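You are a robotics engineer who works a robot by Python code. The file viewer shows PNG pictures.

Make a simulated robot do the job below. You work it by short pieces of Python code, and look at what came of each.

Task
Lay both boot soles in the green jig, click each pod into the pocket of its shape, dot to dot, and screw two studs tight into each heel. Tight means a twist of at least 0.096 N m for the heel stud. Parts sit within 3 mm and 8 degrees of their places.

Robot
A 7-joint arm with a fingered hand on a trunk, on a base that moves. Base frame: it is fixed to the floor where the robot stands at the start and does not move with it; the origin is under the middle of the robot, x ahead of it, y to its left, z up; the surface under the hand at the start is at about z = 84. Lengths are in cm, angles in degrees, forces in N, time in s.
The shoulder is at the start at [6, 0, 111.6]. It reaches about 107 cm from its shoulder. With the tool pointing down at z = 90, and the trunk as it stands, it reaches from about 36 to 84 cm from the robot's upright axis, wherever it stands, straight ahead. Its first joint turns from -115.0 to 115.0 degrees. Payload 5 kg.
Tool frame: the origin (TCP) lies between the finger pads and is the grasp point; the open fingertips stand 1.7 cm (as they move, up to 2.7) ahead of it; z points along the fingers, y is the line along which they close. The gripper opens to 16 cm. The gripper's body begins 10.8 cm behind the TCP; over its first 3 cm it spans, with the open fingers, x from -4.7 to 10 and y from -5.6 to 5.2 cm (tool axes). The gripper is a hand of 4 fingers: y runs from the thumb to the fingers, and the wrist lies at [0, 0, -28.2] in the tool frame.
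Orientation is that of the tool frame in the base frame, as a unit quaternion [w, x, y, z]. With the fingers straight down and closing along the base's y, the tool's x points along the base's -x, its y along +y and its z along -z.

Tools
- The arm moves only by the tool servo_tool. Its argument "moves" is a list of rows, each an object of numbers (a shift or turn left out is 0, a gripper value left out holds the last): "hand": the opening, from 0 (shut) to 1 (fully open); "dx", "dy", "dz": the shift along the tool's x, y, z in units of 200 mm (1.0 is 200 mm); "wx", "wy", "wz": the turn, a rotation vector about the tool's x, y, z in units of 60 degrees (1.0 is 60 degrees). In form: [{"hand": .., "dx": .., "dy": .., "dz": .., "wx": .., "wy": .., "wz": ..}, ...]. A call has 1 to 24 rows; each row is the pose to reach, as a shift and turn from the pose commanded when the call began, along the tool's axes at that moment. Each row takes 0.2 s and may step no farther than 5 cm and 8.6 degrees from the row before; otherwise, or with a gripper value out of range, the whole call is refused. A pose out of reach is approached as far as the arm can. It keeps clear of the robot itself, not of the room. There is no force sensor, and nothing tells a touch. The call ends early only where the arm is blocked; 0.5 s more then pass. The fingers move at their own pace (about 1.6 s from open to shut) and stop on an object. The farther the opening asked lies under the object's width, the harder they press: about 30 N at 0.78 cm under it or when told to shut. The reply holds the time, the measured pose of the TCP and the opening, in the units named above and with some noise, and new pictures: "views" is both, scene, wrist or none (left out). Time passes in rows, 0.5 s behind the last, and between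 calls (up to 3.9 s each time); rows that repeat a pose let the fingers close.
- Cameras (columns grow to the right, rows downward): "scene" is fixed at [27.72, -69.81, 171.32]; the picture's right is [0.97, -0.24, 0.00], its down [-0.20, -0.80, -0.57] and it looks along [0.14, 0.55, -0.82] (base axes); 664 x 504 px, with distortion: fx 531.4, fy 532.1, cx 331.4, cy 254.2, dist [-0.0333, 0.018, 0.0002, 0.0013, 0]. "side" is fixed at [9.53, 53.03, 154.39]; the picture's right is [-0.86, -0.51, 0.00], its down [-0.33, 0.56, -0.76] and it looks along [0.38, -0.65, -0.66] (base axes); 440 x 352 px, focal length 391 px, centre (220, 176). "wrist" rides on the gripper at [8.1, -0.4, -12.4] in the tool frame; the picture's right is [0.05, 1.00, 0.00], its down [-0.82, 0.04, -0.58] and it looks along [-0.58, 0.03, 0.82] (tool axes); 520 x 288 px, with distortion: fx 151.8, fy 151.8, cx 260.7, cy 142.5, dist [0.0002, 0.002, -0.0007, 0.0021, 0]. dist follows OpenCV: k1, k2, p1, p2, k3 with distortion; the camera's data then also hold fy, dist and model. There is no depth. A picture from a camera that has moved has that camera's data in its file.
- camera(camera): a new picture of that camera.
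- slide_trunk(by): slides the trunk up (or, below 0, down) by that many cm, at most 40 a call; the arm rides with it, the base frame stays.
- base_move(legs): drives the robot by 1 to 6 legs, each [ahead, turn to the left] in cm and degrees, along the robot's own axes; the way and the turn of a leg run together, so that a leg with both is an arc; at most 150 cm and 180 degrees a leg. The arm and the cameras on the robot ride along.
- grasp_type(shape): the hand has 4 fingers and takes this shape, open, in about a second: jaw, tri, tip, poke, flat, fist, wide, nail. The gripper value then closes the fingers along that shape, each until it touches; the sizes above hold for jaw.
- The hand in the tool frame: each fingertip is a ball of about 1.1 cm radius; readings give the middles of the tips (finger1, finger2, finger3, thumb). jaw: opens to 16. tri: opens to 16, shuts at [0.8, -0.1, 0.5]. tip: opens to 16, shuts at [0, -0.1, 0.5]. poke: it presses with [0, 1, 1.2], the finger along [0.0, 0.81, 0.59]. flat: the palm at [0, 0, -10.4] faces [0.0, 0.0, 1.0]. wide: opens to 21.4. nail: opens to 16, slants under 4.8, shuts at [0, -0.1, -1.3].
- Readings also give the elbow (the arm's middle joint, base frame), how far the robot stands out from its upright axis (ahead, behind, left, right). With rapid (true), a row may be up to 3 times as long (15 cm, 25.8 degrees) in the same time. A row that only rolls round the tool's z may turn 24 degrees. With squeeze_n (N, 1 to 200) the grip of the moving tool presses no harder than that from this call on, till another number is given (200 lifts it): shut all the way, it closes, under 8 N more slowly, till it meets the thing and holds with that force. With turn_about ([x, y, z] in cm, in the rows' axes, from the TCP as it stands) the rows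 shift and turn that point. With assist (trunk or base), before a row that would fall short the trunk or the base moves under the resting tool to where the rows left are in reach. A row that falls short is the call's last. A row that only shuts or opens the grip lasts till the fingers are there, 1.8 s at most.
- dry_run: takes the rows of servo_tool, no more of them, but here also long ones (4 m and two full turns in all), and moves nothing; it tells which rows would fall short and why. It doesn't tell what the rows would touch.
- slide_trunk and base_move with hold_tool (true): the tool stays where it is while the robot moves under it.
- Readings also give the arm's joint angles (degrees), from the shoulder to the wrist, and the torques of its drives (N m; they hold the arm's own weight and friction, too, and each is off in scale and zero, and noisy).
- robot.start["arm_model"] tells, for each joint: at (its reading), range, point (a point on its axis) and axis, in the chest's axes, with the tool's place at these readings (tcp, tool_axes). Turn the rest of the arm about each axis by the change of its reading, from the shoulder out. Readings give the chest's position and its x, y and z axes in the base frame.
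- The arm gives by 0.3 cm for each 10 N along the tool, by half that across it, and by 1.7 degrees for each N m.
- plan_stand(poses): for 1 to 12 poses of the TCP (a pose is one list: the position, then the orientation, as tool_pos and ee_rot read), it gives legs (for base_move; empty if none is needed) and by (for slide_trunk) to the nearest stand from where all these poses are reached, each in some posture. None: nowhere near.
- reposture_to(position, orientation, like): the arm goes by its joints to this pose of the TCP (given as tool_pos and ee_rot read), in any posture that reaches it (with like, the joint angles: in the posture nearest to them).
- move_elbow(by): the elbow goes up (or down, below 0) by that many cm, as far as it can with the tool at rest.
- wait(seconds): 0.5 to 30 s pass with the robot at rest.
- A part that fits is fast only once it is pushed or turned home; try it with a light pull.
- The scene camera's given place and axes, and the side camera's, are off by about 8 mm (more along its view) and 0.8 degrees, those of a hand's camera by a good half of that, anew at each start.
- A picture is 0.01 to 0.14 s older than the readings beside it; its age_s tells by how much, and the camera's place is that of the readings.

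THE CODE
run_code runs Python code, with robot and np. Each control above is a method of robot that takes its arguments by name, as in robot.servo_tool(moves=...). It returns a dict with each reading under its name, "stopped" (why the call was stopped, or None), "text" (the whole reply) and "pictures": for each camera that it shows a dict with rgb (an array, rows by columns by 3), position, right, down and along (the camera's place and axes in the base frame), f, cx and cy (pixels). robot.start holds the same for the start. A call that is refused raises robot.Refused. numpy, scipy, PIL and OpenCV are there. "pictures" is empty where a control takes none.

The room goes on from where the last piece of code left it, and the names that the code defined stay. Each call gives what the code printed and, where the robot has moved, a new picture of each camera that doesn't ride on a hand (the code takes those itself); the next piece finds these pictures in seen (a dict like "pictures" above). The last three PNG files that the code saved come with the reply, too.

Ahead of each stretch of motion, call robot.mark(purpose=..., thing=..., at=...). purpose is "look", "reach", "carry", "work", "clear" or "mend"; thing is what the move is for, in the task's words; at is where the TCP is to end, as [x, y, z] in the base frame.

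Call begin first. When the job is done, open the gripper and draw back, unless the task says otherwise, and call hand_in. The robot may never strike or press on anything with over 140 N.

Request:
begin()

```text
The code runs in /workdir/runs/start0.
time: 0.0
tool_pos: [51.43, -1.78, 116.79]
ee_rot: [0.0, 0.0, 1.0, 0.001]
grip_width: 15.99
shape: jaw
fingertips: [[2.98, 8.98, 0.68], [-0.04, 9.02, 0.69], [-2.99, 8.9, 0.77], [-0.05, -9.24, 0.42]]
joint angles: [11.7, 3.6, 9.9, 99.5, -28.0, 91.9, -119.0]
joint torques: [-0.03, -15.26, -0.09, -12.65, 0.1, 0.06, 0.11]
elbow: [12.31, -0.68, 149.55]
trunk travel left (down, up): [-72.5, 26.5]
robot x, y, heading: [0.38, 0.06, 0.1]
stands out: [57.8, 30.2, 34.5, 34.5]
chest position: [0.03, -0.02, 111.54]
chest axes: [[1.0, 0.0, 0.0], [0.0, 1.0, 0.0], [0.0, 0.0, 1.0]]
at 0 s; pictures: scene, side
```

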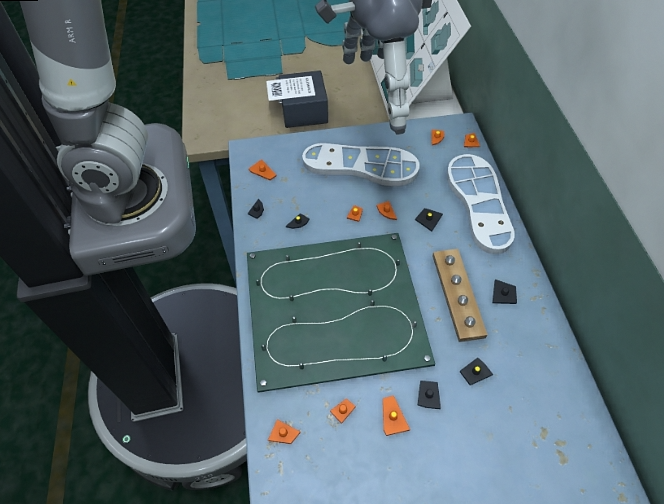

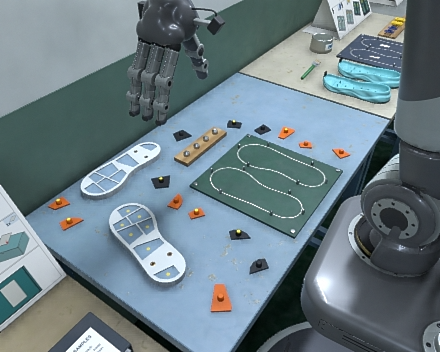

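```python
import cv2, os, pickle
from PIL import Image
print(robot.start.keys())
for k,v in robot.start.items():
    if k not in('pictures',): print(k, v)
for k,p in robot.start['pictures'].items():
    print(k,{a:(b if a!='rgb' else b.shape) for a,b in p.items()})
def save(img,name,s=1,box=None):
    if box is not None:
        x0,y0,x1,y1=box; img=img[y0:y1,x0:x1]
    if s!=1: img=cv2.resize(img,None,fx=s,fy=s,interpolation=cv2.INTER_CUBIC)
    Image.fromarray(img).save(name)
S0=robot.start['pictures']['scene']; D0=robot.start['pictures']['side']
save(S0['rgb'],'a.png',4,(230,110,540,290))
save(S0['rgb'],'b.png',4,(230,230,540,460))
save(D0['rgb'],'c.png',4,(30,100,370,330))
```

```text
dict_keys(['stopped', 'text', 'time', 'tool_pos', 'ee_rot', 'grip_width', 'shape', 'fingertips', 'joint angles', 'joint torques', 'elbow', 'trunk travel left (down, up)', 'robot x, y, heading', 'stands out', 'chest position', 'chest axes', 'pictures', 'arm_model'])
stopped None
text time: 0.0
tool_pos: [51.43, -1.78, 116.79]
ee_rot: [0.0, 0.0, 1.0, 0.001]
grip_width: 15.99
shape: jaw
fingertips: [[2.98, 8.98, 0.68], [-0.04, 9.02, 0.69], [-2.99, 8.9, 0.77], [-0.05, -9.24, 0.42]]
joint angles: [11.7, 3.6, 9.9, 99.5, -28.0, 91.9, -119.0]
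joint torques: [-0.03, -15.26, -0.09, -12.65, 0.1, 0.06, 0.11]
elbow: [12.31, -0.68, 149.55]
trunk travel left (down, up): [-72.5, 26.5]
robot x, y, heading: [0.38, 0.06, 0.1]
stands out: [57.8, 30.2, 34.5, 34.5]
chest position: [0.03, -0.02, 111.54]
chest axes: [[1.0, 0.0, 0.0], [0.0, 1.0, 0.0], [0.0, 0.0, 1.0]]
time 0.0
tool_pos [51.43, -1.78, 116.79]
ee_rot [0.0, 0.0, 1.0, 0.001]
grip_width 15.99
shape jaw
fingertips [[2.98, 8.98, 0.68], [-0.04, 9.02, 0.69], [-2.99, 8.9, 0.77], [-0.05, -9.24, 0.42]]
joint angles [11.7, 3.6, 9.9, 99.5, -28.0, 91.9, -119.0]
joint torques [-0.03, -15.26, -0.09, -12.65, 0.1, 0.06, 0.11]
elbow [12.31, -0.68, 149.55]
trunk travel left (down, up) [-72.5, 26.5]
robot x, y, heading [0.38, 0.06, 0.1]
stands out [57.8, 30.2, 34.5, 34.5]
chest position [0.03, -0.02, 111.54]
chest axes [[1.0, 0.0, 0.0], [0.0, 1.0, 0.0], [0.0, 0.0, 1.0]]
arm_model {'at': [11.74, 3.57, 9.94, 99.5, -27.97, 91.91, -119.02], 'range': [[-112.0, 112.0], [-18.0, 155.0], [-147.0, 147.0], [2.0, 147.0], [-164.0, 164.0], [-164.0, 164.0], [-172.0, 172.0]], 'point': [[6.0, 0.0, -9.99], [6.0, -0.01, 0.01], [6.7, -0.15, 11.59], [12.3, -0.62, 38.38], [25.44, -1.05, 39.4], [51.47, -1.81, 33.38], [51.47, -1.8, 26.38]], 'axis': [[0.0, 0.0, -1.0], [0.2034, 0.9791, 0.0001], [0.0609, -0.0127, 0.9981], [0.0316, 0.9994, 0.0108], [0.9739, -0.0284, -0.2251], [0.4201, 0.7573, -0.5001], [0.0001, 0.0001, -1.0]], 'slides': [False, False, False, False, False, False, False], 'tcp': [51.47, -1.8, 5.21], 'tool_axes': [[-1.0, -0.0001, -0.0001], [-0.0001, 1.0, 0.0001], [0.0001, 0.0001, -1.0]]}
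scene {'position': array([ 27.72, -69.81, 171.32]), 'right': array([ 0.9695, -0.2449,  0.    ]), 'down': array([-0.2011, -0.7962, -0.5706]), 'along': array([ 0.1398,  0.5532, -0.8212]), 'f': 531.4, 'cx': 331.4, 'cy': 254.2, 'fy': 532.1, 'dist': array([-0.0333,  0.018 ,  0.0002,  0.0013,  0.    ]), 'model': 'radial', 'age_s': 0.088, 'rgb': (504, 664, 3)}
wrist {'position': array([ 43.28,  -2.02, 129.15]), 'right': array([-5.180e-02,  9.987e-01,  2.000e-04]), 'down': array([0.8154, 0.0421, 0.5774]), 'along': array([ 0.5766,  0.0301, -0.8165]), 'f': 151.8, 'cx': 260.7, 'cy': 142.5, 'fy': 151.8, 'dist': array([ 0.0002,  0.002 , -0.0007,  0.0021,  0.    ]), 'model': 'radial', 'age_s': 0.076, 'rgb': (288, 520, 3)}
side {'position': array([  9.53,  53.03, 154.39]), 'right': array([-0.8611, -0.5084,  0.    ]), 'down': array([-0.3333,  0.5645, -0.7551]), 'along': array([ 0.3839, -0.6503, -0.6556]), 'f': 390.7, 'cx': 220.0, 'cy': 176.0, 'age_s': 0.081, 'rgb': (352, 440, 3)}
at 0 s; pictures: a.png, b.png, c.png
```

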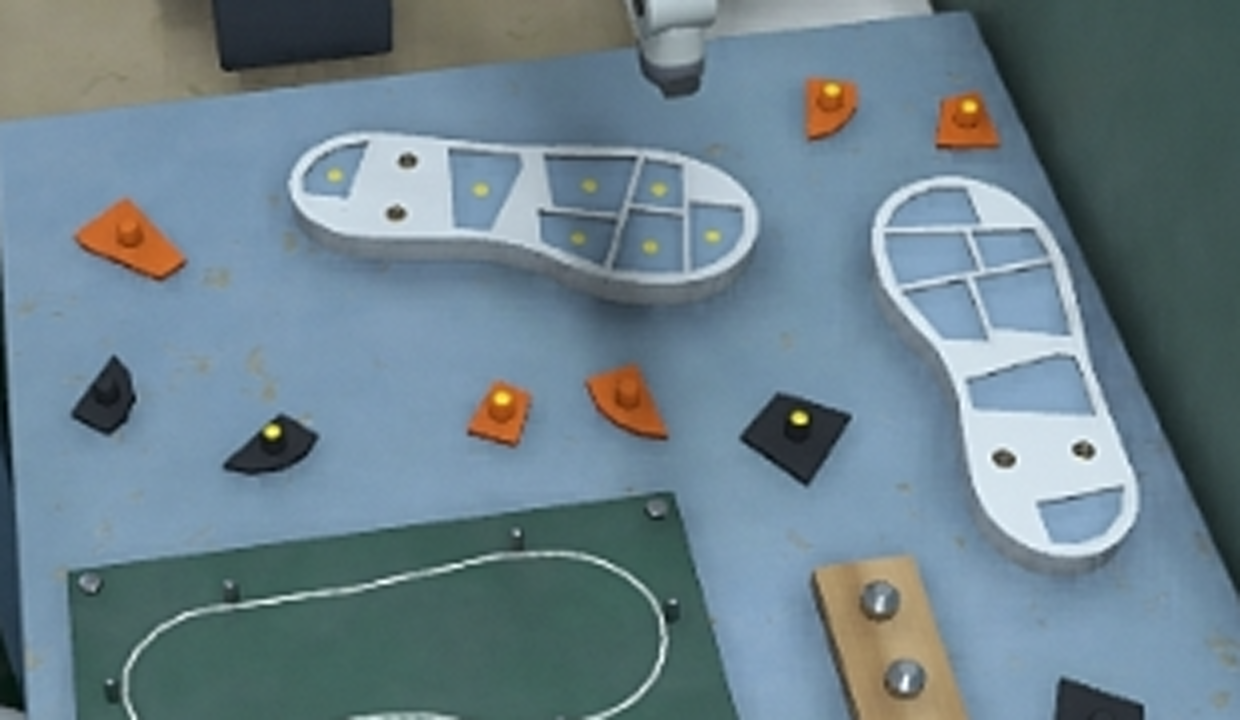

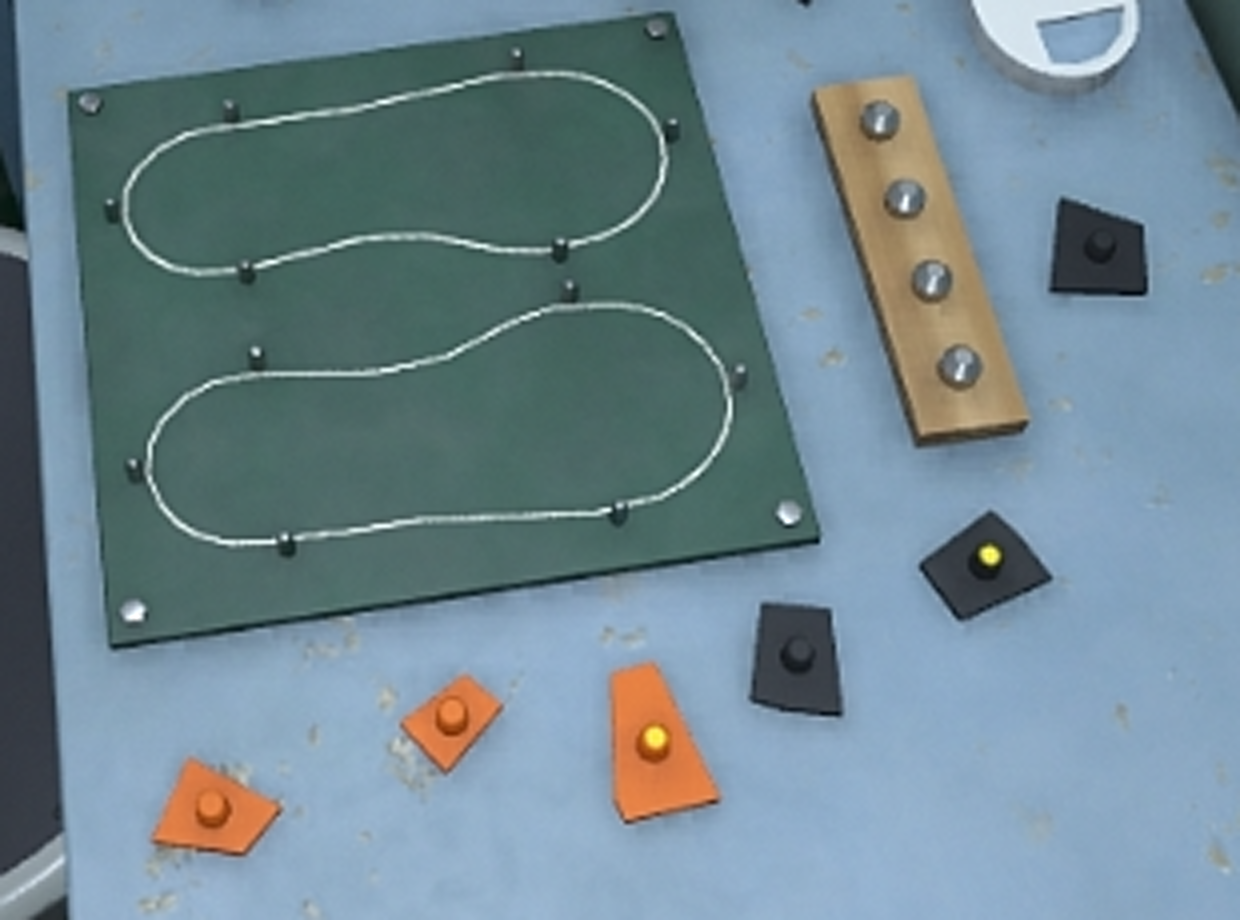

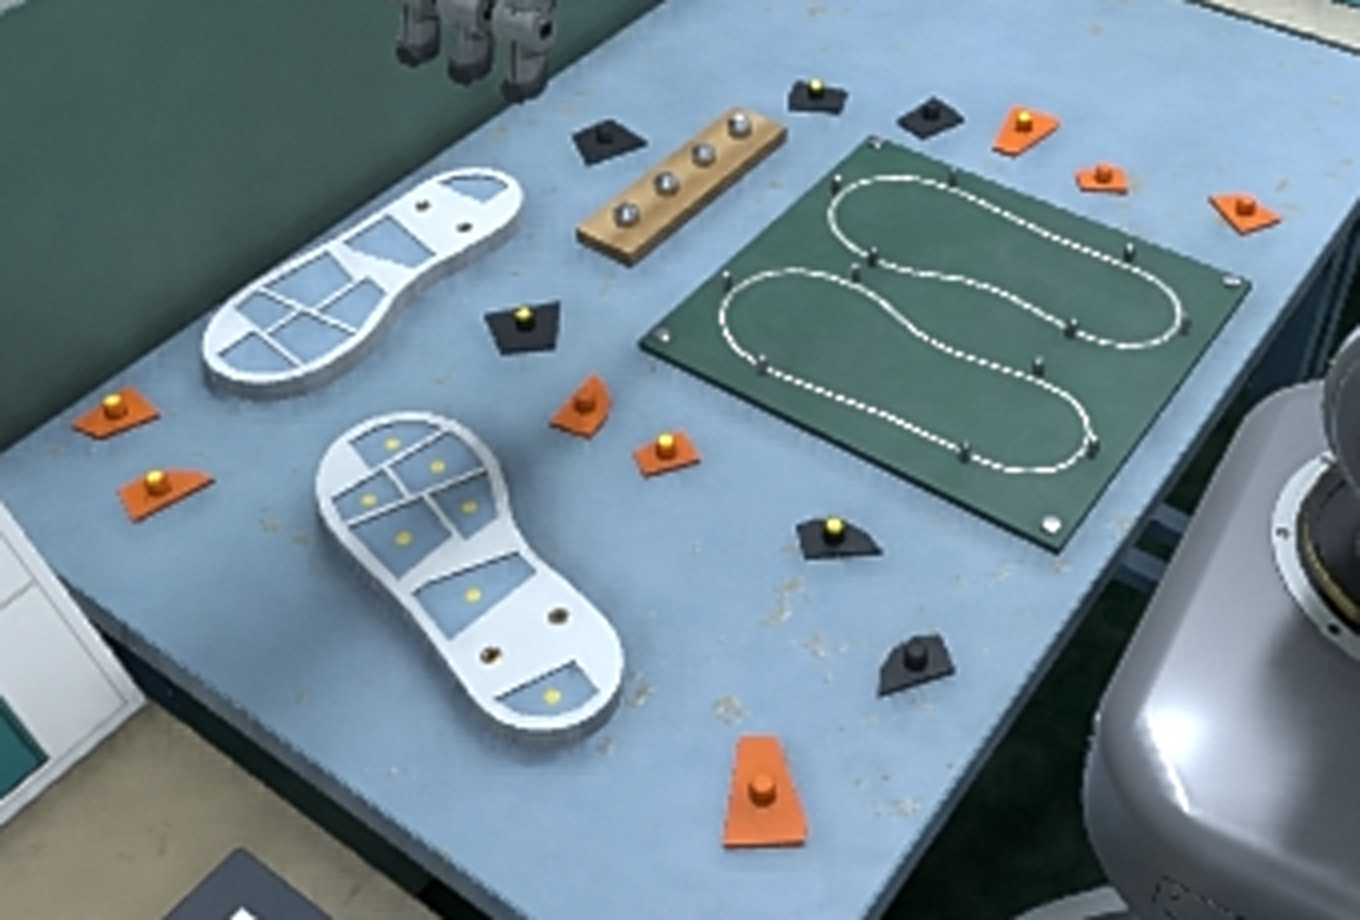

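```python
import time
def grab(cam,n=6):
    ims=[];ps=[]
    for i in range(n):
        r=robot.camera(camera=cam); p=r['pictures'][cam]; ims.append(p['rgb'].astype(np.float32)); ps.append(p)
    q=dict(ps[-1]); q['img']=np.mean(ims,0); q['rgb']=np.clip(q['img']+.5,0,255).astype(np.uint8)
    for k in('position','right','down','along'): q[k]=np.mean([p[k] for p in ps],0)
    q['r']={k:v for k,v in r.items() if k!='pictures'}
    q['sd']=np.std(ims,0).mean()
    return q
t=time.time()
S0=grab('scene',10);D0=grab('side',10);W0=grab('wrist',10)
print(time.time()-t,S0['sd'],D0['sd'],W0['sd'],W0['r'])
save(W0['rgb'],'a.png',3)
save(S0['rgb'],'b.png',2)
save(D0['rgb'],'c.png',3)
```

```text
9.863548994064331 0.71078587 0.77050173 5.4182935 {'stopped': None, 'text': 'taken', 'taken': ''}
at 0 s; pictures: a.png, b.png, c.png
```

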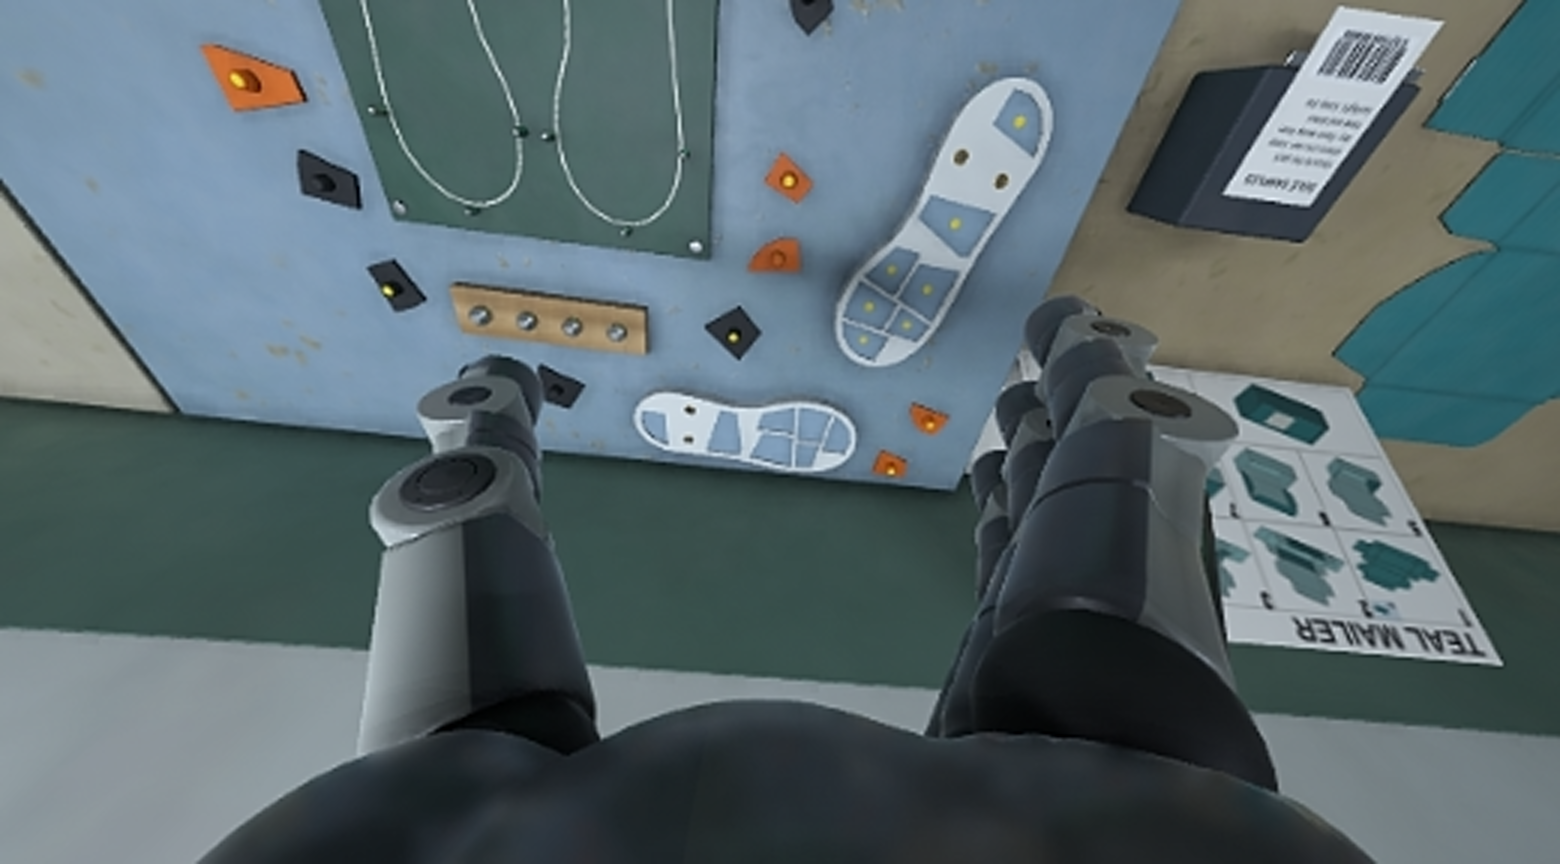

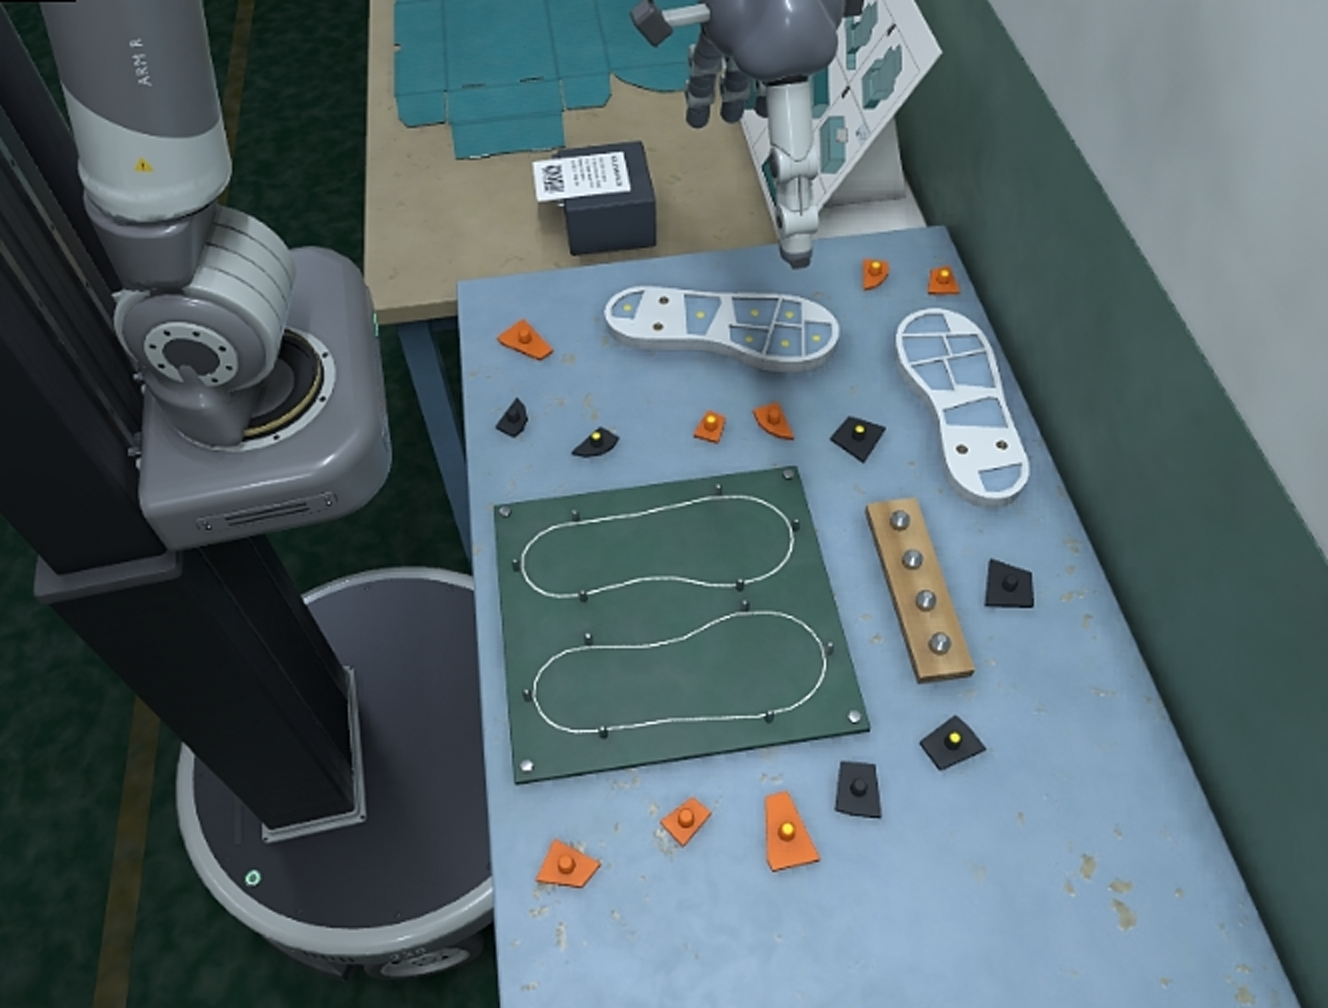

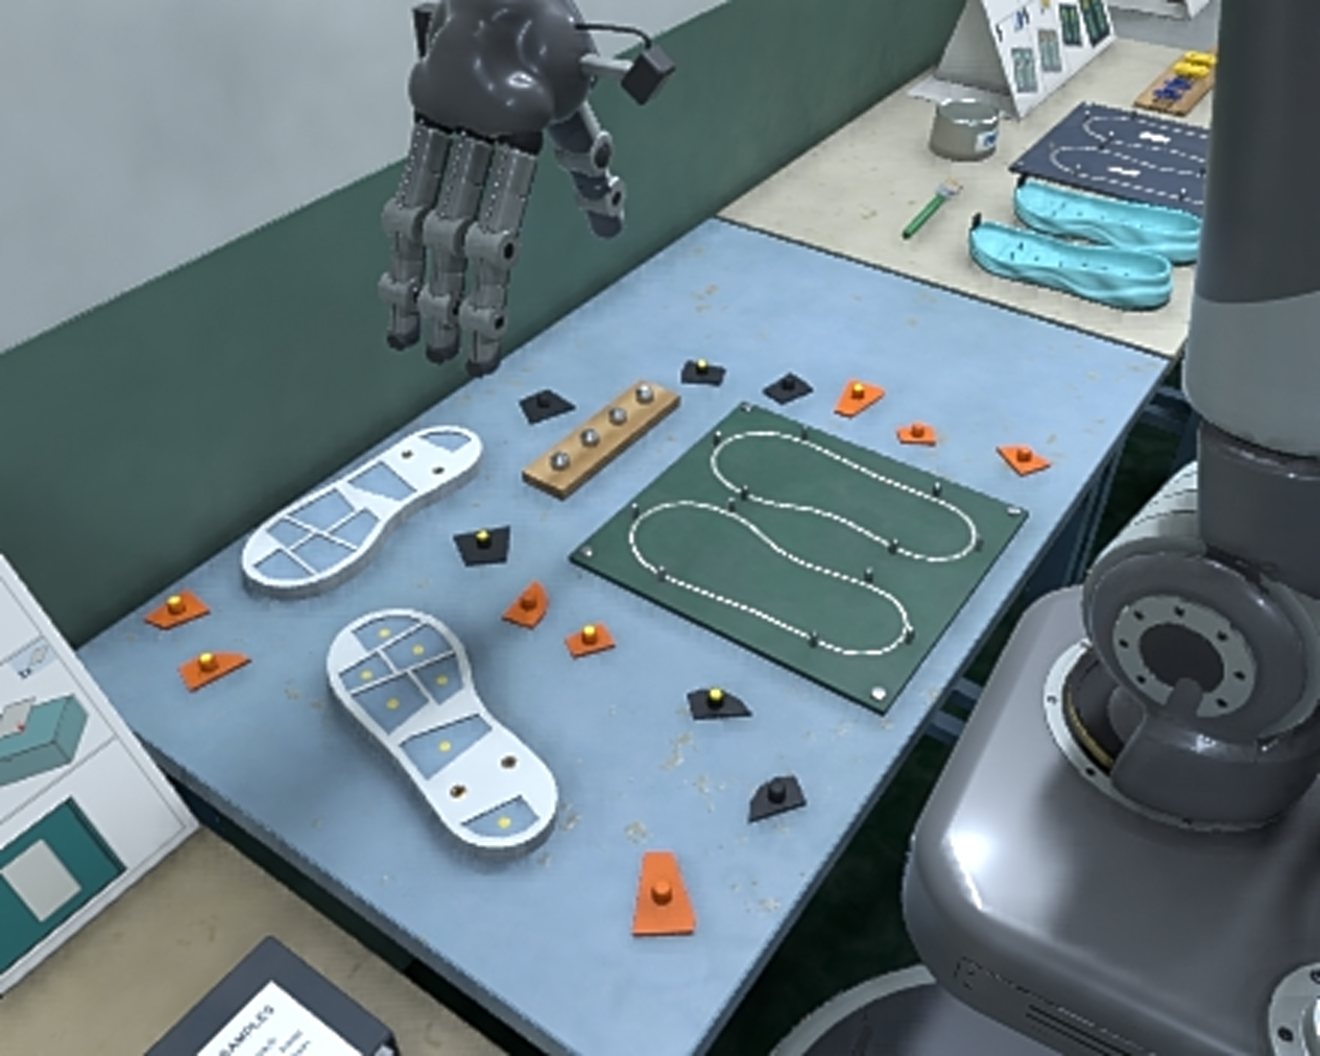

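```python
from scipy.spatial.transform import Rotation as Rot
from scipy.optimize import least_squares
from scipy import ndimage as ndi
np.set_printoptions(precision=3,suppress=True,linewidth=160)
def camR(p):
    M=np.array([p['right'],p['down'],p['along']]); u,s,v=np.linalg.svd(M); return u@v
def mkcam(p):
    return dict(C=np.array(p['position'],float),R=camR(p),f=p['f'],fy=p.get('fy',p['f']),cx=p['cx'],cy=p['cy'],dist=np.array(p.get('dist',np.zeros(5)),float))
def proj(c,P):
    P=np.asarray(P,float); X=(P-c['C'])@c['R'].T
    x=X[...,0]/X[...,2]; y=X[...,1]/X[...,2]; k1,k2,p1,p2,k3=c['dist']; r2=x*x+y*y
    d=1+k1*r2+k2*r2*r2+k3*r2**3
    xd=x*d+2*p1*x*y+p2*(r2+2*x*x); yd=y*d+p1*(r2+2*y*y)+2*p2*x*y
    return np.stack([c['f']*xd+c['cx'],c['fy']*yd+c['cy']],-1)
def ray(c,uv):
    uv=np.asarray(uv,float); xd=(uv[...,0]-c['cx'])/c['f']; yd=(uv[...,1]-c['cy'])/c['fy']; x=xd.copy(); y=yd.copy(); k1,k2,p1,p2,k3=c['dist']
    for i in range(12):
        r2=x*x+y*y; d=1+k1*r2+k2*r2*r2+k3*r2**3
        x=(xd-2*p1*x*y-p2*(r2+2*x*x))/d; y=(yd-p1*(r2+2*y*y)-2*p2*x*y)/d
    v=np.stack([x,y,np.ones_like(x)],-1)@c['R']; return v/np.linalg.norm(v,axis=-1,keepdims=True)
def onz(c,uv,z):
    v=ray(c,uv); t=(z-c['C'][2])/v[...,2]; return c['C']+v*np.asarray(t)[...,None]
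def tri(obs):
    A=np.zeros((3,3));b=np.zeros(3)
    for c,uv in obs:
        v=ray(c,uv); M=np.eye(3)-np.outer(v,v); A+=M;b+=M@c['C']
    return np.linalg.solve(A,b)
def yellow(img):
    img=img.astype(float); r,g,b=img[...,0],img[...,1],img[...,2]
    return np.clip(np.minimum(r,g)-b,0,None)*np.clip((g/(r+1)-0.6)/0.25,0,1)
def blobs(y,th):
    l,n=ndi.label(y>th); out=[]
    for i in range(1,n+1):
        m=ndi.binary_dilation(l==i); w=np.clip(y-th*.4,0,None)*m
        cy,cx=ndi.center_of_mass(w); out.append((cx,cy,(l==i).sum(),y[l==i].max()))
    return np.array(out)
for nm,p in(('S',S0),('D',D0),('W',W0)):
    print(nm); b=blobs(yellow(p['img']),45); print(b)
cS=mkcam(S0);cD=mkcam(D0);cW=mkcam(W0)
```

```text
S
[[ 71.114  82.668  37.     94.9  ]
 [437.598 131.659   9.    119.016]
 [471.94  136.098   8.    120.164]
 [313.365 153.403   3.     58.5  ]
 [349.733 156.858   2.     61.5  ]
 [394.297 156.767   2.     55.9  ]
 [407.657 168.567   3.     57.3  ]
 [392.131 171.302   2.     59.9  ]
 [355.022 209.095   9.    142.   ]
 [429.386 214.067  12.    115.   ]
 [297.728 217.497  13.    112.6  ]
 [477.047 368.286  22.    155.6  ]
 [393.431 413.804  21.    158.6  ]]
D
[[397.966  21.215 107.    130.1  ]
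 [233.476 121.242   2.     58.   ]
 [285.674 128.472   4.    112.5  ]
 [160.421 178.113   8.     85.3  ]
 [ 57.577 199.499   7.    113.9  ]
 [195.952 209.543   7.    125.5  ]
 [ 68.029 218.707   9.    124.6  ]
 [238.075 231.135  11.    118.9  ]
 [130.472 234.276   2.     48.   ]
 [147.72  248.382   2.     61.1  ]
 [167.627 273.666   4.     74.7  ]]
W
[[ 78.519  26.258  12.    133.3  ]
 [339.405  40.106   6.     86.5  ]
 [262.441  60.016   7.    106.422]
 [317.935  74.214   2.     69.6  ]
 [128.926  96.417   8.     82.9  ]
 [244.013 112.029   5.     70.   ]
 [309.754 141.276   1.     48.184]
 [296.583 157.039   2.     64.937]]
at 0 s; pictures: none, as the robot has not moved
```

```python
def cent(score,uv,r=3,it=3):
    u,v=uv
    for i in range(it):
        x0,y0=int(round(u)),int(round(v)); R=int(np.ceil(r))+2
        ys,xs=np.mgrid[y0-R:y0+R+1,x0-R:x0+R+1]
        ok=(xs>=0)&(ys>=0)&(xs<score.shape[1])&(ys<score.shape[0])
        s=score[np.clip(ys,0,score.shape[0]-1),np.clip(xs,0,score.shape[1]-1)]
        d=np.hypot(xs-u,ys-v); m=(d<=r)&ok; bg=np.median(s[(d>r)&(d<=r+1.5)&ok]); pk=s[m].max()
        w=np.clip(s-(bg+0.25*(pk-bg)),0,None)*m
        if w.sum()<=0: break
        u=(w*xs).sum()/w.sum(); v=(w*ys).sum()/w.sum()
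    return np.array([u,v])
def yel2(img): return (img[...,0]+img[...,1])/2-img[...,2]
def grn(img): return img[...,1]
def dark(img): return -img[...,2]
def brt(img): return img.mean(2)
P0={
'pA':(yellow,(437.6,131.7),(68.0,218.7),(309.75,141.3)),
'pB':(yellow,(471.9,136.1),(57.6,199.5),(296.6,157)),
'pC':(yellow,(355,209.1),(196,209.5),(262.4,60.0)),
'pD':(yellow,(429.4,214.1),(160.4,178.1),(244,112)),
'pE':(yellow,(297.7,217.5),(238.1,231.1),None),
'pF':(yellow,(477,368.3),(233.5,121.2),(128.9,96.4)),
'pG':(yellow,(393.4,413.8),(285.7,128.5),(78.5,26.3)),
'dheel':(yel2,(313.4,153.4),(167.6,273.7),(339.4,40.1)),
'dmid':(yel2,(349.7,156.9),(147.7,248.4),(317.9,74.2)),
'df1':(yel2,(377,156),(130.5,234.3),(308.7,96)),
'df2':(yel2,(374,169),(147,226.5),(297,89.5)),
'df3':(yel2,(394.3,156.8),(122,224.5),(302,108)),
'df4':(yel2,(392.1,171.3),(139,216.3),(289.5,102)),
'dtoe':(yel2,(407.7,168.6),(128,210.5),(287.5,113)),
'h1a':(dark,(331.5,149.7),(152.3,263.5),(333.5,60)),
'h1b':(dark,(328.7,163),(169.3,253.8),(320,52)),
'h2a':(dark,(480.5,224.3),(145.7,156.5),(229.7,136.5)),
'h2b':(dark,(500.5,222),(135,151),(229.5,146.3)),
'j1':(brt,(252,255.5),(292.7,230.7),None),
'j2':(brt,(394,237),(195.5,183.7),(231.5,81.7)),
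'j3':(brt,(427,358),(248.7,135.7),(133,68.7)),
'j4':(brt,(263,382.5),(337.7,170),None)}
OBS={}
for k,(fn,*uvs) in P0.items():
    OBS[k]={}
    for nm,p,uv in zip('SDW',(S0,D0,W0),uvs):
        if uv is not None: OBS[k][nm]=cent(fn(p['img']),uv,3.2 if k[0] in 'hj' else 2.8)
    cams={'S':cS,'D':cD,'W':cW}
    X=tri([(cams[n],uv) for n,uv in OBS[k].items()])
    print(k,X,[ (n,np.round(proj(cams[n],X)-uv,1).tolist()) for n,uv in OBS[k].items()])
```

```text
pA [74.242 16.477 84.751] [('S', [-4.7, 1.1]), ('D', [-2.0, 0.3]), ('W', [-2.0, 2.1])]
pB [81.676 13.16  84.686] [('S', [-4.4, 1.1]), ('D', [-2.2, 0.4]), ('W', [-1.9, 1.6])]
pC [49.094 -1.675 85.103] [('S', [-4.4, 0.4]), ('D', [-1.4, -0.1]), ('W', [-1.6, 2.6])]
pD [63.886 -6.694 84.837] [('S', [-4.2, 1.0]), ('D', [-1.4, 0.5]), ('W', [-1.5, 2.0])]
pE [37.267 -1.134 84.954] [('S', [-2.7, 1.4]), ('D', [-2.5, -1.2])]
pF [ 60.427 -40.94   84.752] [('S', [-3.1, 0.8]), ('D', [-1.3, 0.9]), ('W', [-2.0, 1.2])]
pG [ 44.04  -44.968  85.053] [('S', [-2.6, 0.2]), ('D', [-1.5, 1.3]), ('W', [-3.5, 0.4])]
dheel [44.17  16.706 84.905] [('S', [-4.9, 0.5]), ('D', [-1.4, -0.9]), ('W', [-2.1, 3.8])]
dmid [51.957 13.59  84.839] [('S', [-4.8, 0.6]), ('D', [-1.3, -0.4]), ('W', [-1.9, 3.1])]
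df1 [58.041 12.421 84.772] [('S', [-4.8, 0.7]), ('D', [-1.5, -0.1]), ('W', [-1.9, 2.7])]
df2 [56.284  8.593 84.807] [('S', [-4.6, 0.7]), ('D', [-1.4, -0.1]), ('W', [-1.7, 2.7])]
df3 [61.819 11.199 84.69 ] [('S', [-4.8, 0.9]), ('D', [-1.5, 0.1]), ('W', [-1.8, 2.6])]
df4 [60.     7.013 84.742] [('S', [-4.6, 0.8]), ('D', [-1.4, 0.1]), ('W', [-1.7, 2.5])]
dtoe [63.639  6.965 84.686] [('S', [-4.6, 0.8]), ('D', [-1.5, 0.3]), ('W', [-1.8, 2.4])]
h1a [48.379 16.469 85.221] [('S', [-4.8, 0.5]), ('D', [-1.3, -0.6]), ('W', [-2.1, 3.5])]
h1b [46.757 12.551 85.272] [('S', [-4.8, 0.5]), ('D', [-1.3, -0.6]), ('W', [-1.9, 3.5])]
h2a [ 73.182 -11.931  84.91 ] [('S', [-4.0, 1.2]), ('D', [-1.6, 0.7]), ('W', [-1.6, 1.7])]
h2b [ 77.488 -12.4    84.866] [('S', [-3.8, 1.2]), ('D', [-1.6, 0.7]), ('W', [-1.5, 1.5])]
j1 [26.426 -7.927 84.61 ] [('S', [-2.9, 1.2]), ('D', [-2.5, -0.9])]
j2 [ 54.891 -10.156  84.338] [('S', [-4.4, 0.9]), ('D', [-1.8, 0.0]), ('W', [-1.4, 1.8])]
j3 [ 52.758 -36.814  84.498] [('S', [-2.7, -0.1]), ('D', [-0.9, 1.4]), ('W', [-2.4, 1.5])]
j4 [ 24.055 -34.608  84.916] [('S', [-3.5, 1.4]), ('D', [-2.3, -0.6])]
at 0 s; pictures: none, as the robot has not moved
```

```python
def adj(c,d):
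    c=dict(c); R=c['R']
    c['C']=c['C']+np.asarray(d[:3])@R
    c['R']=Rot.from_rotvec(np.radians(d[3:6])).as_matrix().T@R
    return c
VIEWS={'S':('S',cS),'D':('D',cD),'W':('W',cW)}
def zgroup(k):
    return {'p':'zp','d':'zd','h':'zh','j':'zj'}.get(k[0]) if not k.startswith('_') else None
CAL={'S':np.zeros(6),'D':np.zeros(6),'W':np.zeros(6)}
def BA(OBS,VIEWS,extra=None,verbose=True,sig=0.2):
    names=list(OBS); wv=[v for v in VIEWS if VIEWS[v][0]=='W']
    X0=[]
    for k in names:
        o=[(adj(VIEWS[n][1],CAL[VIEWS[n][0]]),uv) for n,uv in OBS[k].items()]
        X0.append(tri(o) if len(o)>1 else onz(o[0][0],o[0][1],85))
    X0=np.array(X0); groups=sorted({zgroup(k) for k in names}-{None})
    z0=[np.mean([X0[i,2] for i,k in enumerate(names) if zgroup(k)==g]) for g in groups]
    x0=np.r_[CAL['S'],CAL['D'],CAL['W'],np.zeros(6*len(wv)),z0,X0.ravel()]
    idx={v:[i for i,k in enumerate(names) if v in OBS[k]] for v in VIEWS}
    uvs={v:np.array([OBS[names[i]][v] for i in idx[v]]) for v in VIEWS}
    gi=[(i,groups.index(zgroup(k))) for i,k in enumerate(names) if zgroup(k)]
    sg={v:np.array([sig*(2.5 if names[i][0] in 'js' else 1) for i in idx[v]])[:,None] for v in VIEWS}
    def unpack(x):
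        cal={'S':x[:6],'D':x[6:12],'W':x[12:18]}; n=18+6*len(wv); pw=x[18:n].reshape(-1,6)
        z=x[n:n+len(groups)]; X=x[n+len(groups):].reshape(-1,3)
        cams={}
        for v,(t,c) in VIEWS.items():
            cams[v]=adj(c,cal[t]+(pw[wv.index(v)] if t=='W' else 0))
        return cal,pw,z,X,cams
    def res(x):
        cal,pw,z,X,cams=unpack(x); r=[]
        for v in VIEWS:
            if len(idx[v]): r.append(((proj(cams[v],X[idx[v]])-uvs[v])/sg[v]).ravel())
        r+= [cal['S']/[.5,.5,.8,.55,.55,.55],cal['D']/[.5,.5,.8,.55,.55,.55],cal['W']/[.3,.3,.4,.35,.35,.35],(pw/[.04,.04,.04,.08,.08,.08]).ravel()]
        r.append(np.array([(X[i,2]-z[g])/0.02 for i,g in gi]))
        if extra: r.append(extra(dict(zip(names,X)),cams,dict(zip(groups,z))))
        return np.concatenate(r)
    s=least_squares(res,x0,loss='soft_l1',f_scale=2)
    cal,pw,z,X,cams=unpack(s.x)
    sd=np.sqrt(np.diag(np.linalg.pinv(s.jac.T@s.jac)))
    if verbose:
        for k in cal: print(k,cal[k])
        print('sd',sd[:18]); print(dict(zip(groups,np.round(z,3))),'sdX',sd[-3:]); print('pw',pw)
        for v in VIEWS:
            if len(idx[v]):
                e=proj(cams[v],X[idx[v]])-uvs[v]; print(v,'rms',np.sqrt((e**2).mean()).round(3),'worst',names[idx[v][np.argmax(np.abs(e).max(1))]],np.abs(e).max().round(2))
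    return cal,dict(zip(names,X)),cams,dict(zip(groups,z))
cal,PT,CAM,ZG=BA(OBS,VIEWS)
for k,v in PT.items(): print(k,v)
```

```text
S [ 0.281 -0.017 -0.016 -0.14  -1.009 -0.012]
D [ 0.459  0.396  0.406 -0.063 -0.116  0.326]
W [ 0.055  0.127 -0.13   0.263 -0.623  0.339]
sd [0.383 0.373 0.591 0.127 0.167 0.204 0.38  0.379 0.542 0.116 0.189 0.173 0.257 0.253 0.327 0.186 0.195 0.206]
{'zd': np.float64(84.738), 'zh': np.float64(85.096), 'zj': np.float64(84.388), 'zp': np.float64(84.913)} sdX [0.327 0.348 0.478]
pw [[ 0.001  0.002 -0.001  0.013 -0.025  0.016]]
S rms 0.093 worst j4 0.32
D rms 0.219 worst j3 0.69
W rms 0.073 worst j2 0.23
pA [73.202 16.329 84.915]
pB [80.468 12.981 84.915]
pC [48.344 -1.572 84.917]
pD [62.982 -6.637 84.912]
pE [36.195 -0.745 84.907]
pF [ 59.507 -40.752  84.905]
pG [ 43.24  -44.858  84.919]
dheel [43.433 16.852 84.736]
dmid [51.195 13.665 84.738]
df1 [57.231 12.438 84.739]
df2 [55.491  8.641 84.741]
df3 [60.96  11.186 84.736]
df4 [59.165  7.034 84.739]
dtoe [62.756  6.957 84.738]
h1a [47.635 16.574 85.094]
h1b [46.018 12.679 85.097]
h2a [ 72.124 -11.864  85.096]
h2b [ 76.332 -12.334  85.096]
j1 [25.436 -7.542 84.389]
j2 [ 54.073 -10.069  84.386]
j3 [ 51.895 -36.707  84.388]
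j4 [ 23.25  -34.267  84.388]
at 0 s; pictures: none, as the robot has not moved
```

```python
CAL=cal
def ortho(p,c,box,z,ppc=20,interp=cv2.INTER_CUBIC):
    x0,x1,y0,y1=box
    xs=x0+(np.arange(int(round((x1-x0)*ppc)))+.5)/ppc; ys=y1-(np.arange(int(round((y1-y0)*ppc)))+.5)/ppc
    X,Y=np.meshgrid(xs,ys); uv=proj(c,np.stack([X,Y,np.full_like(X,z)],-1)).astype(np.float32)
    return cv2.remap(p['img'] if 'img' in p else p['rgb'].astype(np.float32),uv[...,0],uv[...,1],interp)
def u8(a): return np.clip(a,0,255).astype(np.uint8)
def grid(im,box,ppc,step=5):
    im=u8(im).copy(); x0,x1,y0,y1=box
    for x in np.arange(np.ceil(x0/step)*step,x1,step):
        u=int((x-x0)*ppc); cv2.line(im,(u,0),(u,8),(255,0,0),1); cv2.putText(im,'%g'%x,(u+2,20),0,0.4,(255,0,0),1)
    for y in np.arange(np.ceil(y0/step)*step,y1,step):
        v=int((y1-y)*ppc); cv2.line(im,(0,v),(8,v),(255,0,0),1); cv2.putText(im,'%g'%y,(10,v+4),0,0.4,(255,0,0),1)
    return im
box=(18,88,-52,26)
save(grid(ortho(S0,CAM['S'],box,84.2,16),box,16),'a.png')
save(grid(ortho(D0,CAM['D'],box,84.2,16),box,16),'b.png')
save(grid(ortho(W0,CAM['W'],box,84.2,16),box,16),'c.png')
```

```text
at 0 s; pictures: a.png, b.png, c.png
```

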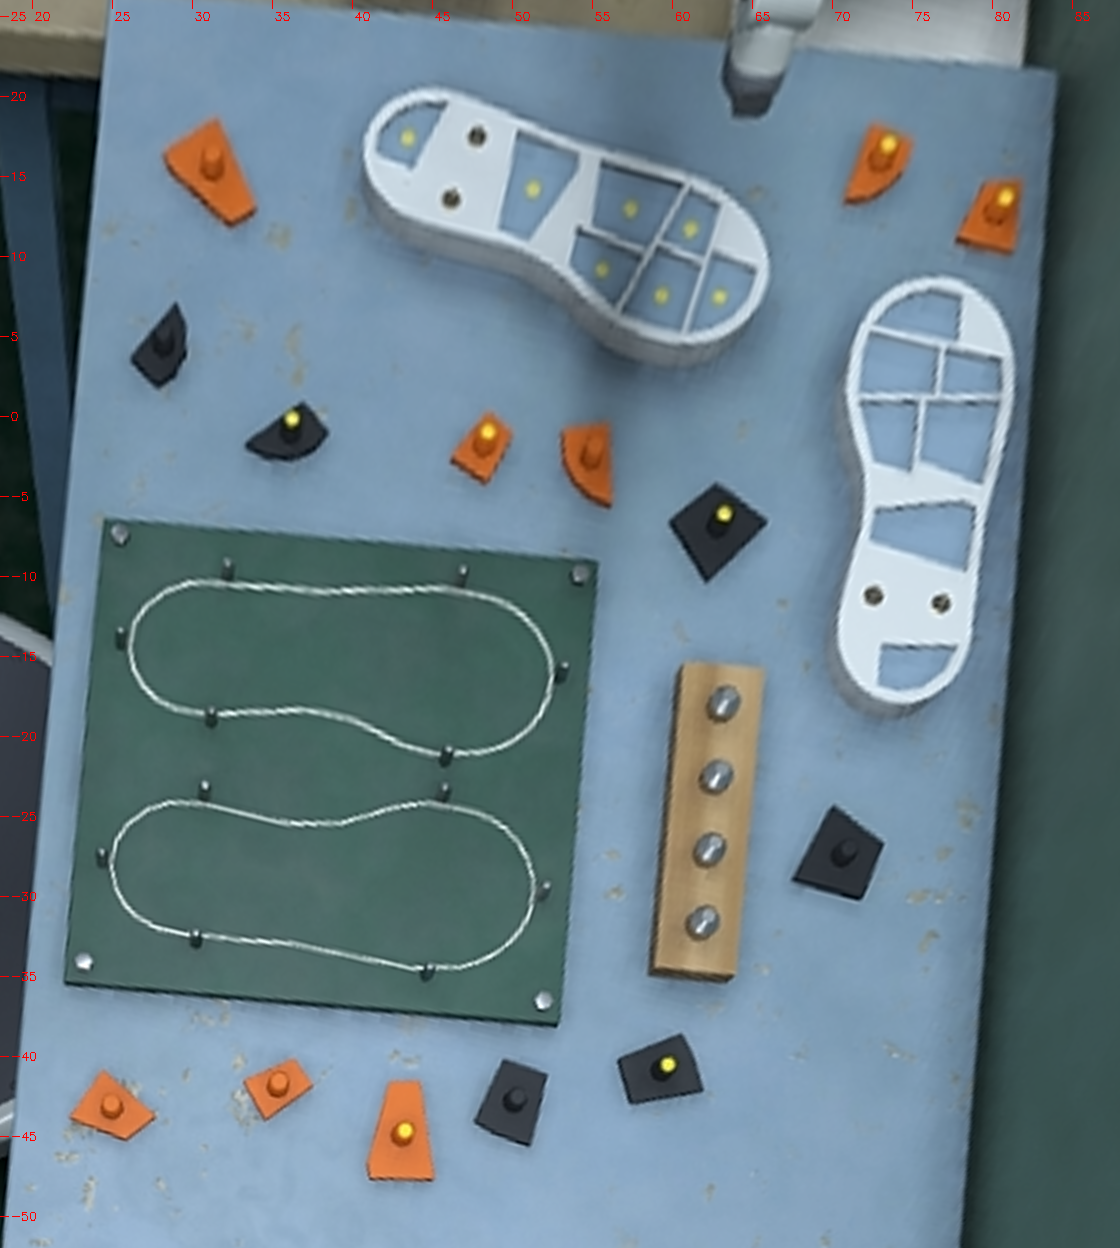

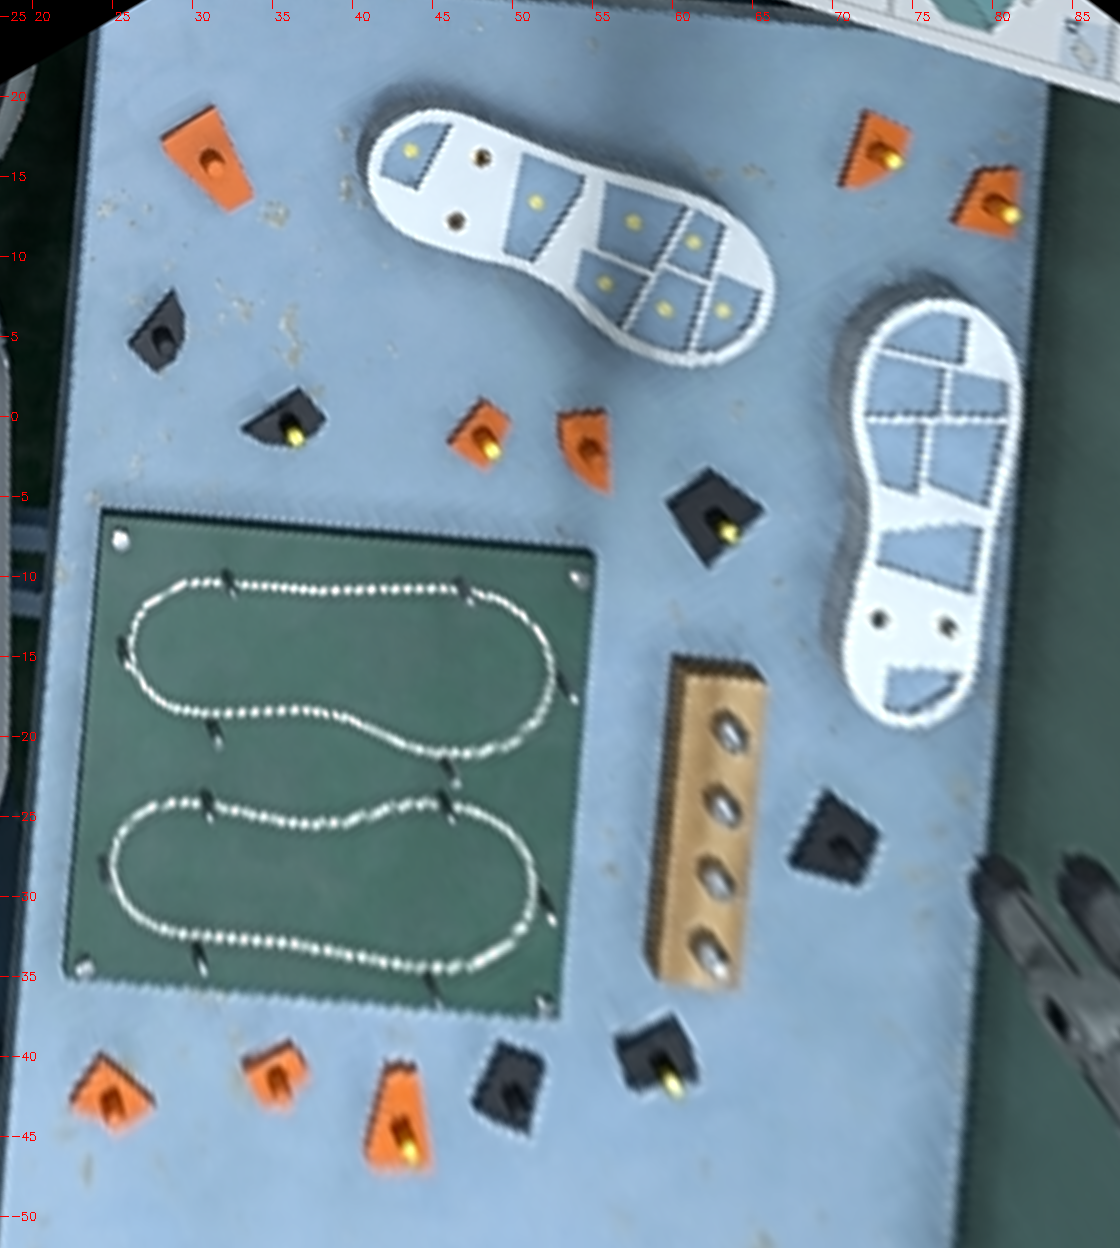

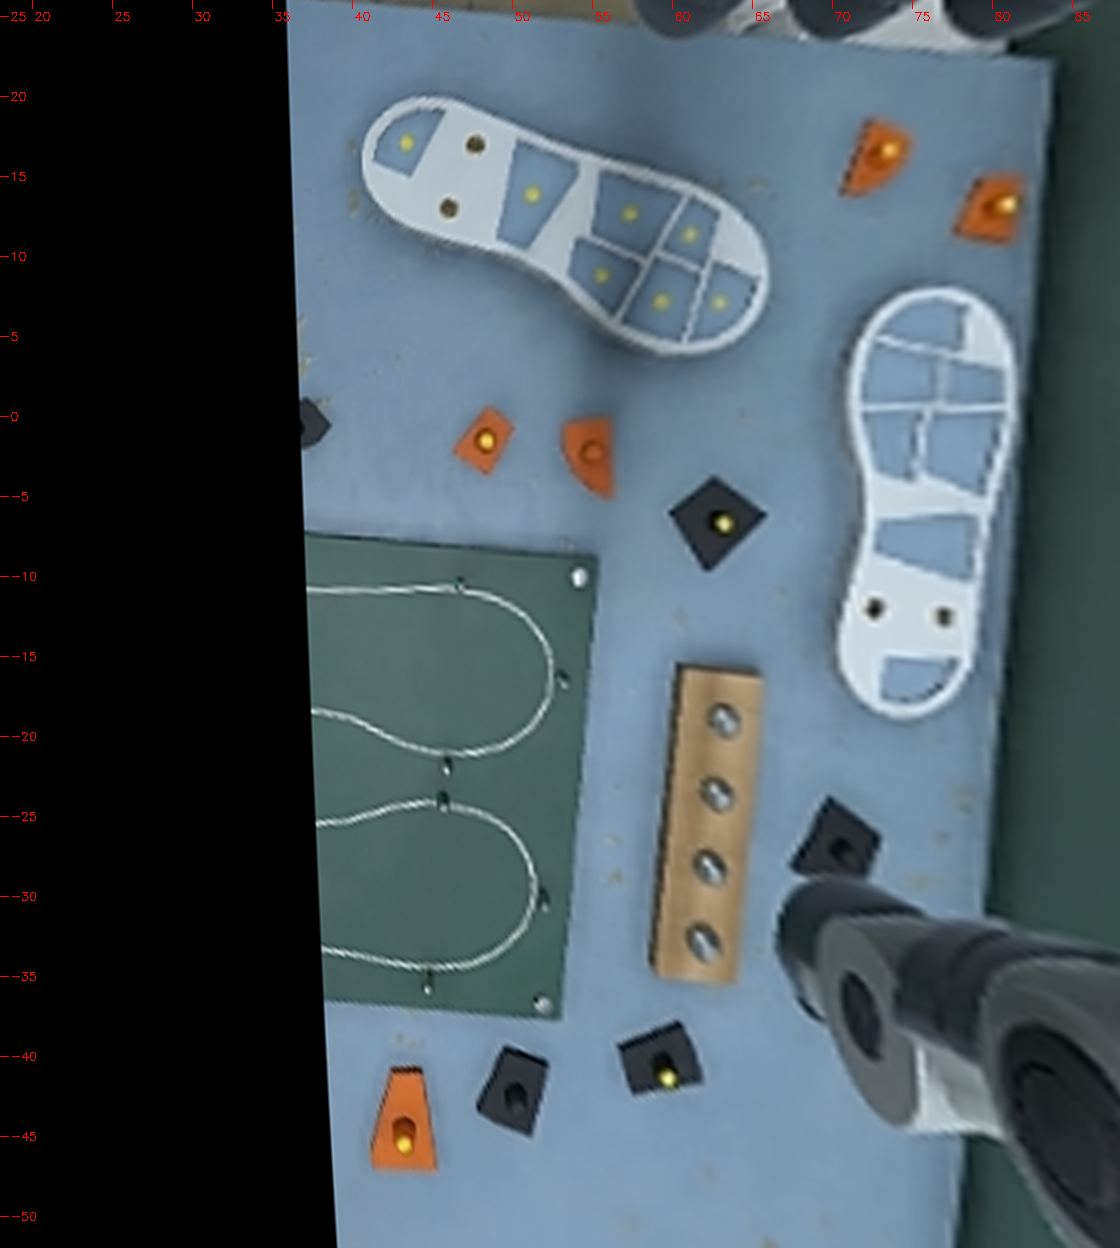

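```python
def bestz(box,zs,pairs,fn=lambda a:a[...,0]-a[...,2],ppc=10):
    out=[]
    for z in zs:
        ims=[fn(ortho(p,c,box,z,ppc)) for p,c in pairs]
        ims=[ndi.gaussian_filter(i,1.5)-ndi.gaussian_filter(i,8) for i in ims]
        out.append(np.corrcoef(ims[0].ravel(),ims[1].ravel())[0,1])
    i=int(np.argmax(out)); return round(zs[i],3),round(out[i],3)
zs=np.arange(83,85,0.02)
SD=[(S0,CAM['S']),(D0,CAM['D'])];SW=[(S0,CAM['S']),(W0,CAM['W'])]
print('table',bestz((31,39,2,13),zs,SD),bestz((55.3,58,-32,-25),zs,SW),bestz((74,79,-35,-22),zs,SD),bestz((20,25,-52,-45),zs,SD))
print('jig',bestz((33,44,-21,-8.5),zs,SD,brt),bestz((33,43,-35,-23),zs,SD,brt),bestz((37,43,-35,-9),zs,SW,brt))
# wall line
def edgeline(p,c,cols,rng,fn):
    pts=[]
    for u in cols:
        v0=rng(u); a=int(max(v0-10,0)); s=fn(p['img'])[a:int(v0+10),u]; g=np.abs(np.diff(s)); i=np.argmax(g); j=np.arange(max(i-2,0),min(i+3,len(g))); pts.append((u,a+0.5+(g[j]*j).sum()/g[j].sum()))
    v=ray(c,np.array(pts)); n=np.linalg.svd(v)[2][-1]; return n,n@c['C'],np.abs(v@n).max()*c['f']
L=[edgeline(S0,CAM['S'],range(510,660,5),lambda u:(u-495)*282/169,brt),
edgeline(D0,CAM['D'],range(5,110,5),lambda u:117-u*117/245,brt),
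edgeline(W0,CAM['W'],list(range(5,110,5))+list(range(205,300,5))+list(range(440,515,5)),lambda u:209+u*36/520,brt)]
print(L)
for y in(-30,0,15):
    A=np.array([[l[0][0],l[0][2]] for l in L]); b=np.array([l[1]-l[0][1]*y for l in L]); s=np.linalg.lstsq(A,b,rcond=None); print(y,s[0],A@s[0]-b)
save(S0['rgb'],'a.png',8,(330,370,510,450))
save(S0['rgb'],'b.png',8,(420,240,540,350))
save(D0['rgb'],'c.png',7,(110,0,240,130))
```

```text
table (np.float64(83.48), np.float64(0.95)) (np.float64(83.32), np.float64(0.964)) (np.float64(83.36), np.float64(0.82)) (np.float64(83.56), np.float64(0.453))
jig (np.float64(84.18), np.float64(0.927)) (np.float64(84.18), np.float64(0.864)) (np.float64(84.14), np.float64(0.533))
[(array([-0.776,  0.064, -0.627]), np.float64(-133.63304505209555), np.float64(0.5675234378199417)), (array([ 0.49 , -0.041,  0.871]), np.float64(136.267494243023), np.float64(0.18618833727693224)), (array([ 0.436, -0.039,  0.899]), np.float64(135.23625235532157), np.float64(5.564308593998914))]
-30 [ 81.076 109.644] [ 0.023  0.159 -0.138]
0 [ 83.447 109.747] [ 0.028  0.193 -0.168]
15 [ 84.632 109.798] [ 0.03   0.21  -0.182]
at 0 s; pictures: a.png, b.png, c.png
```

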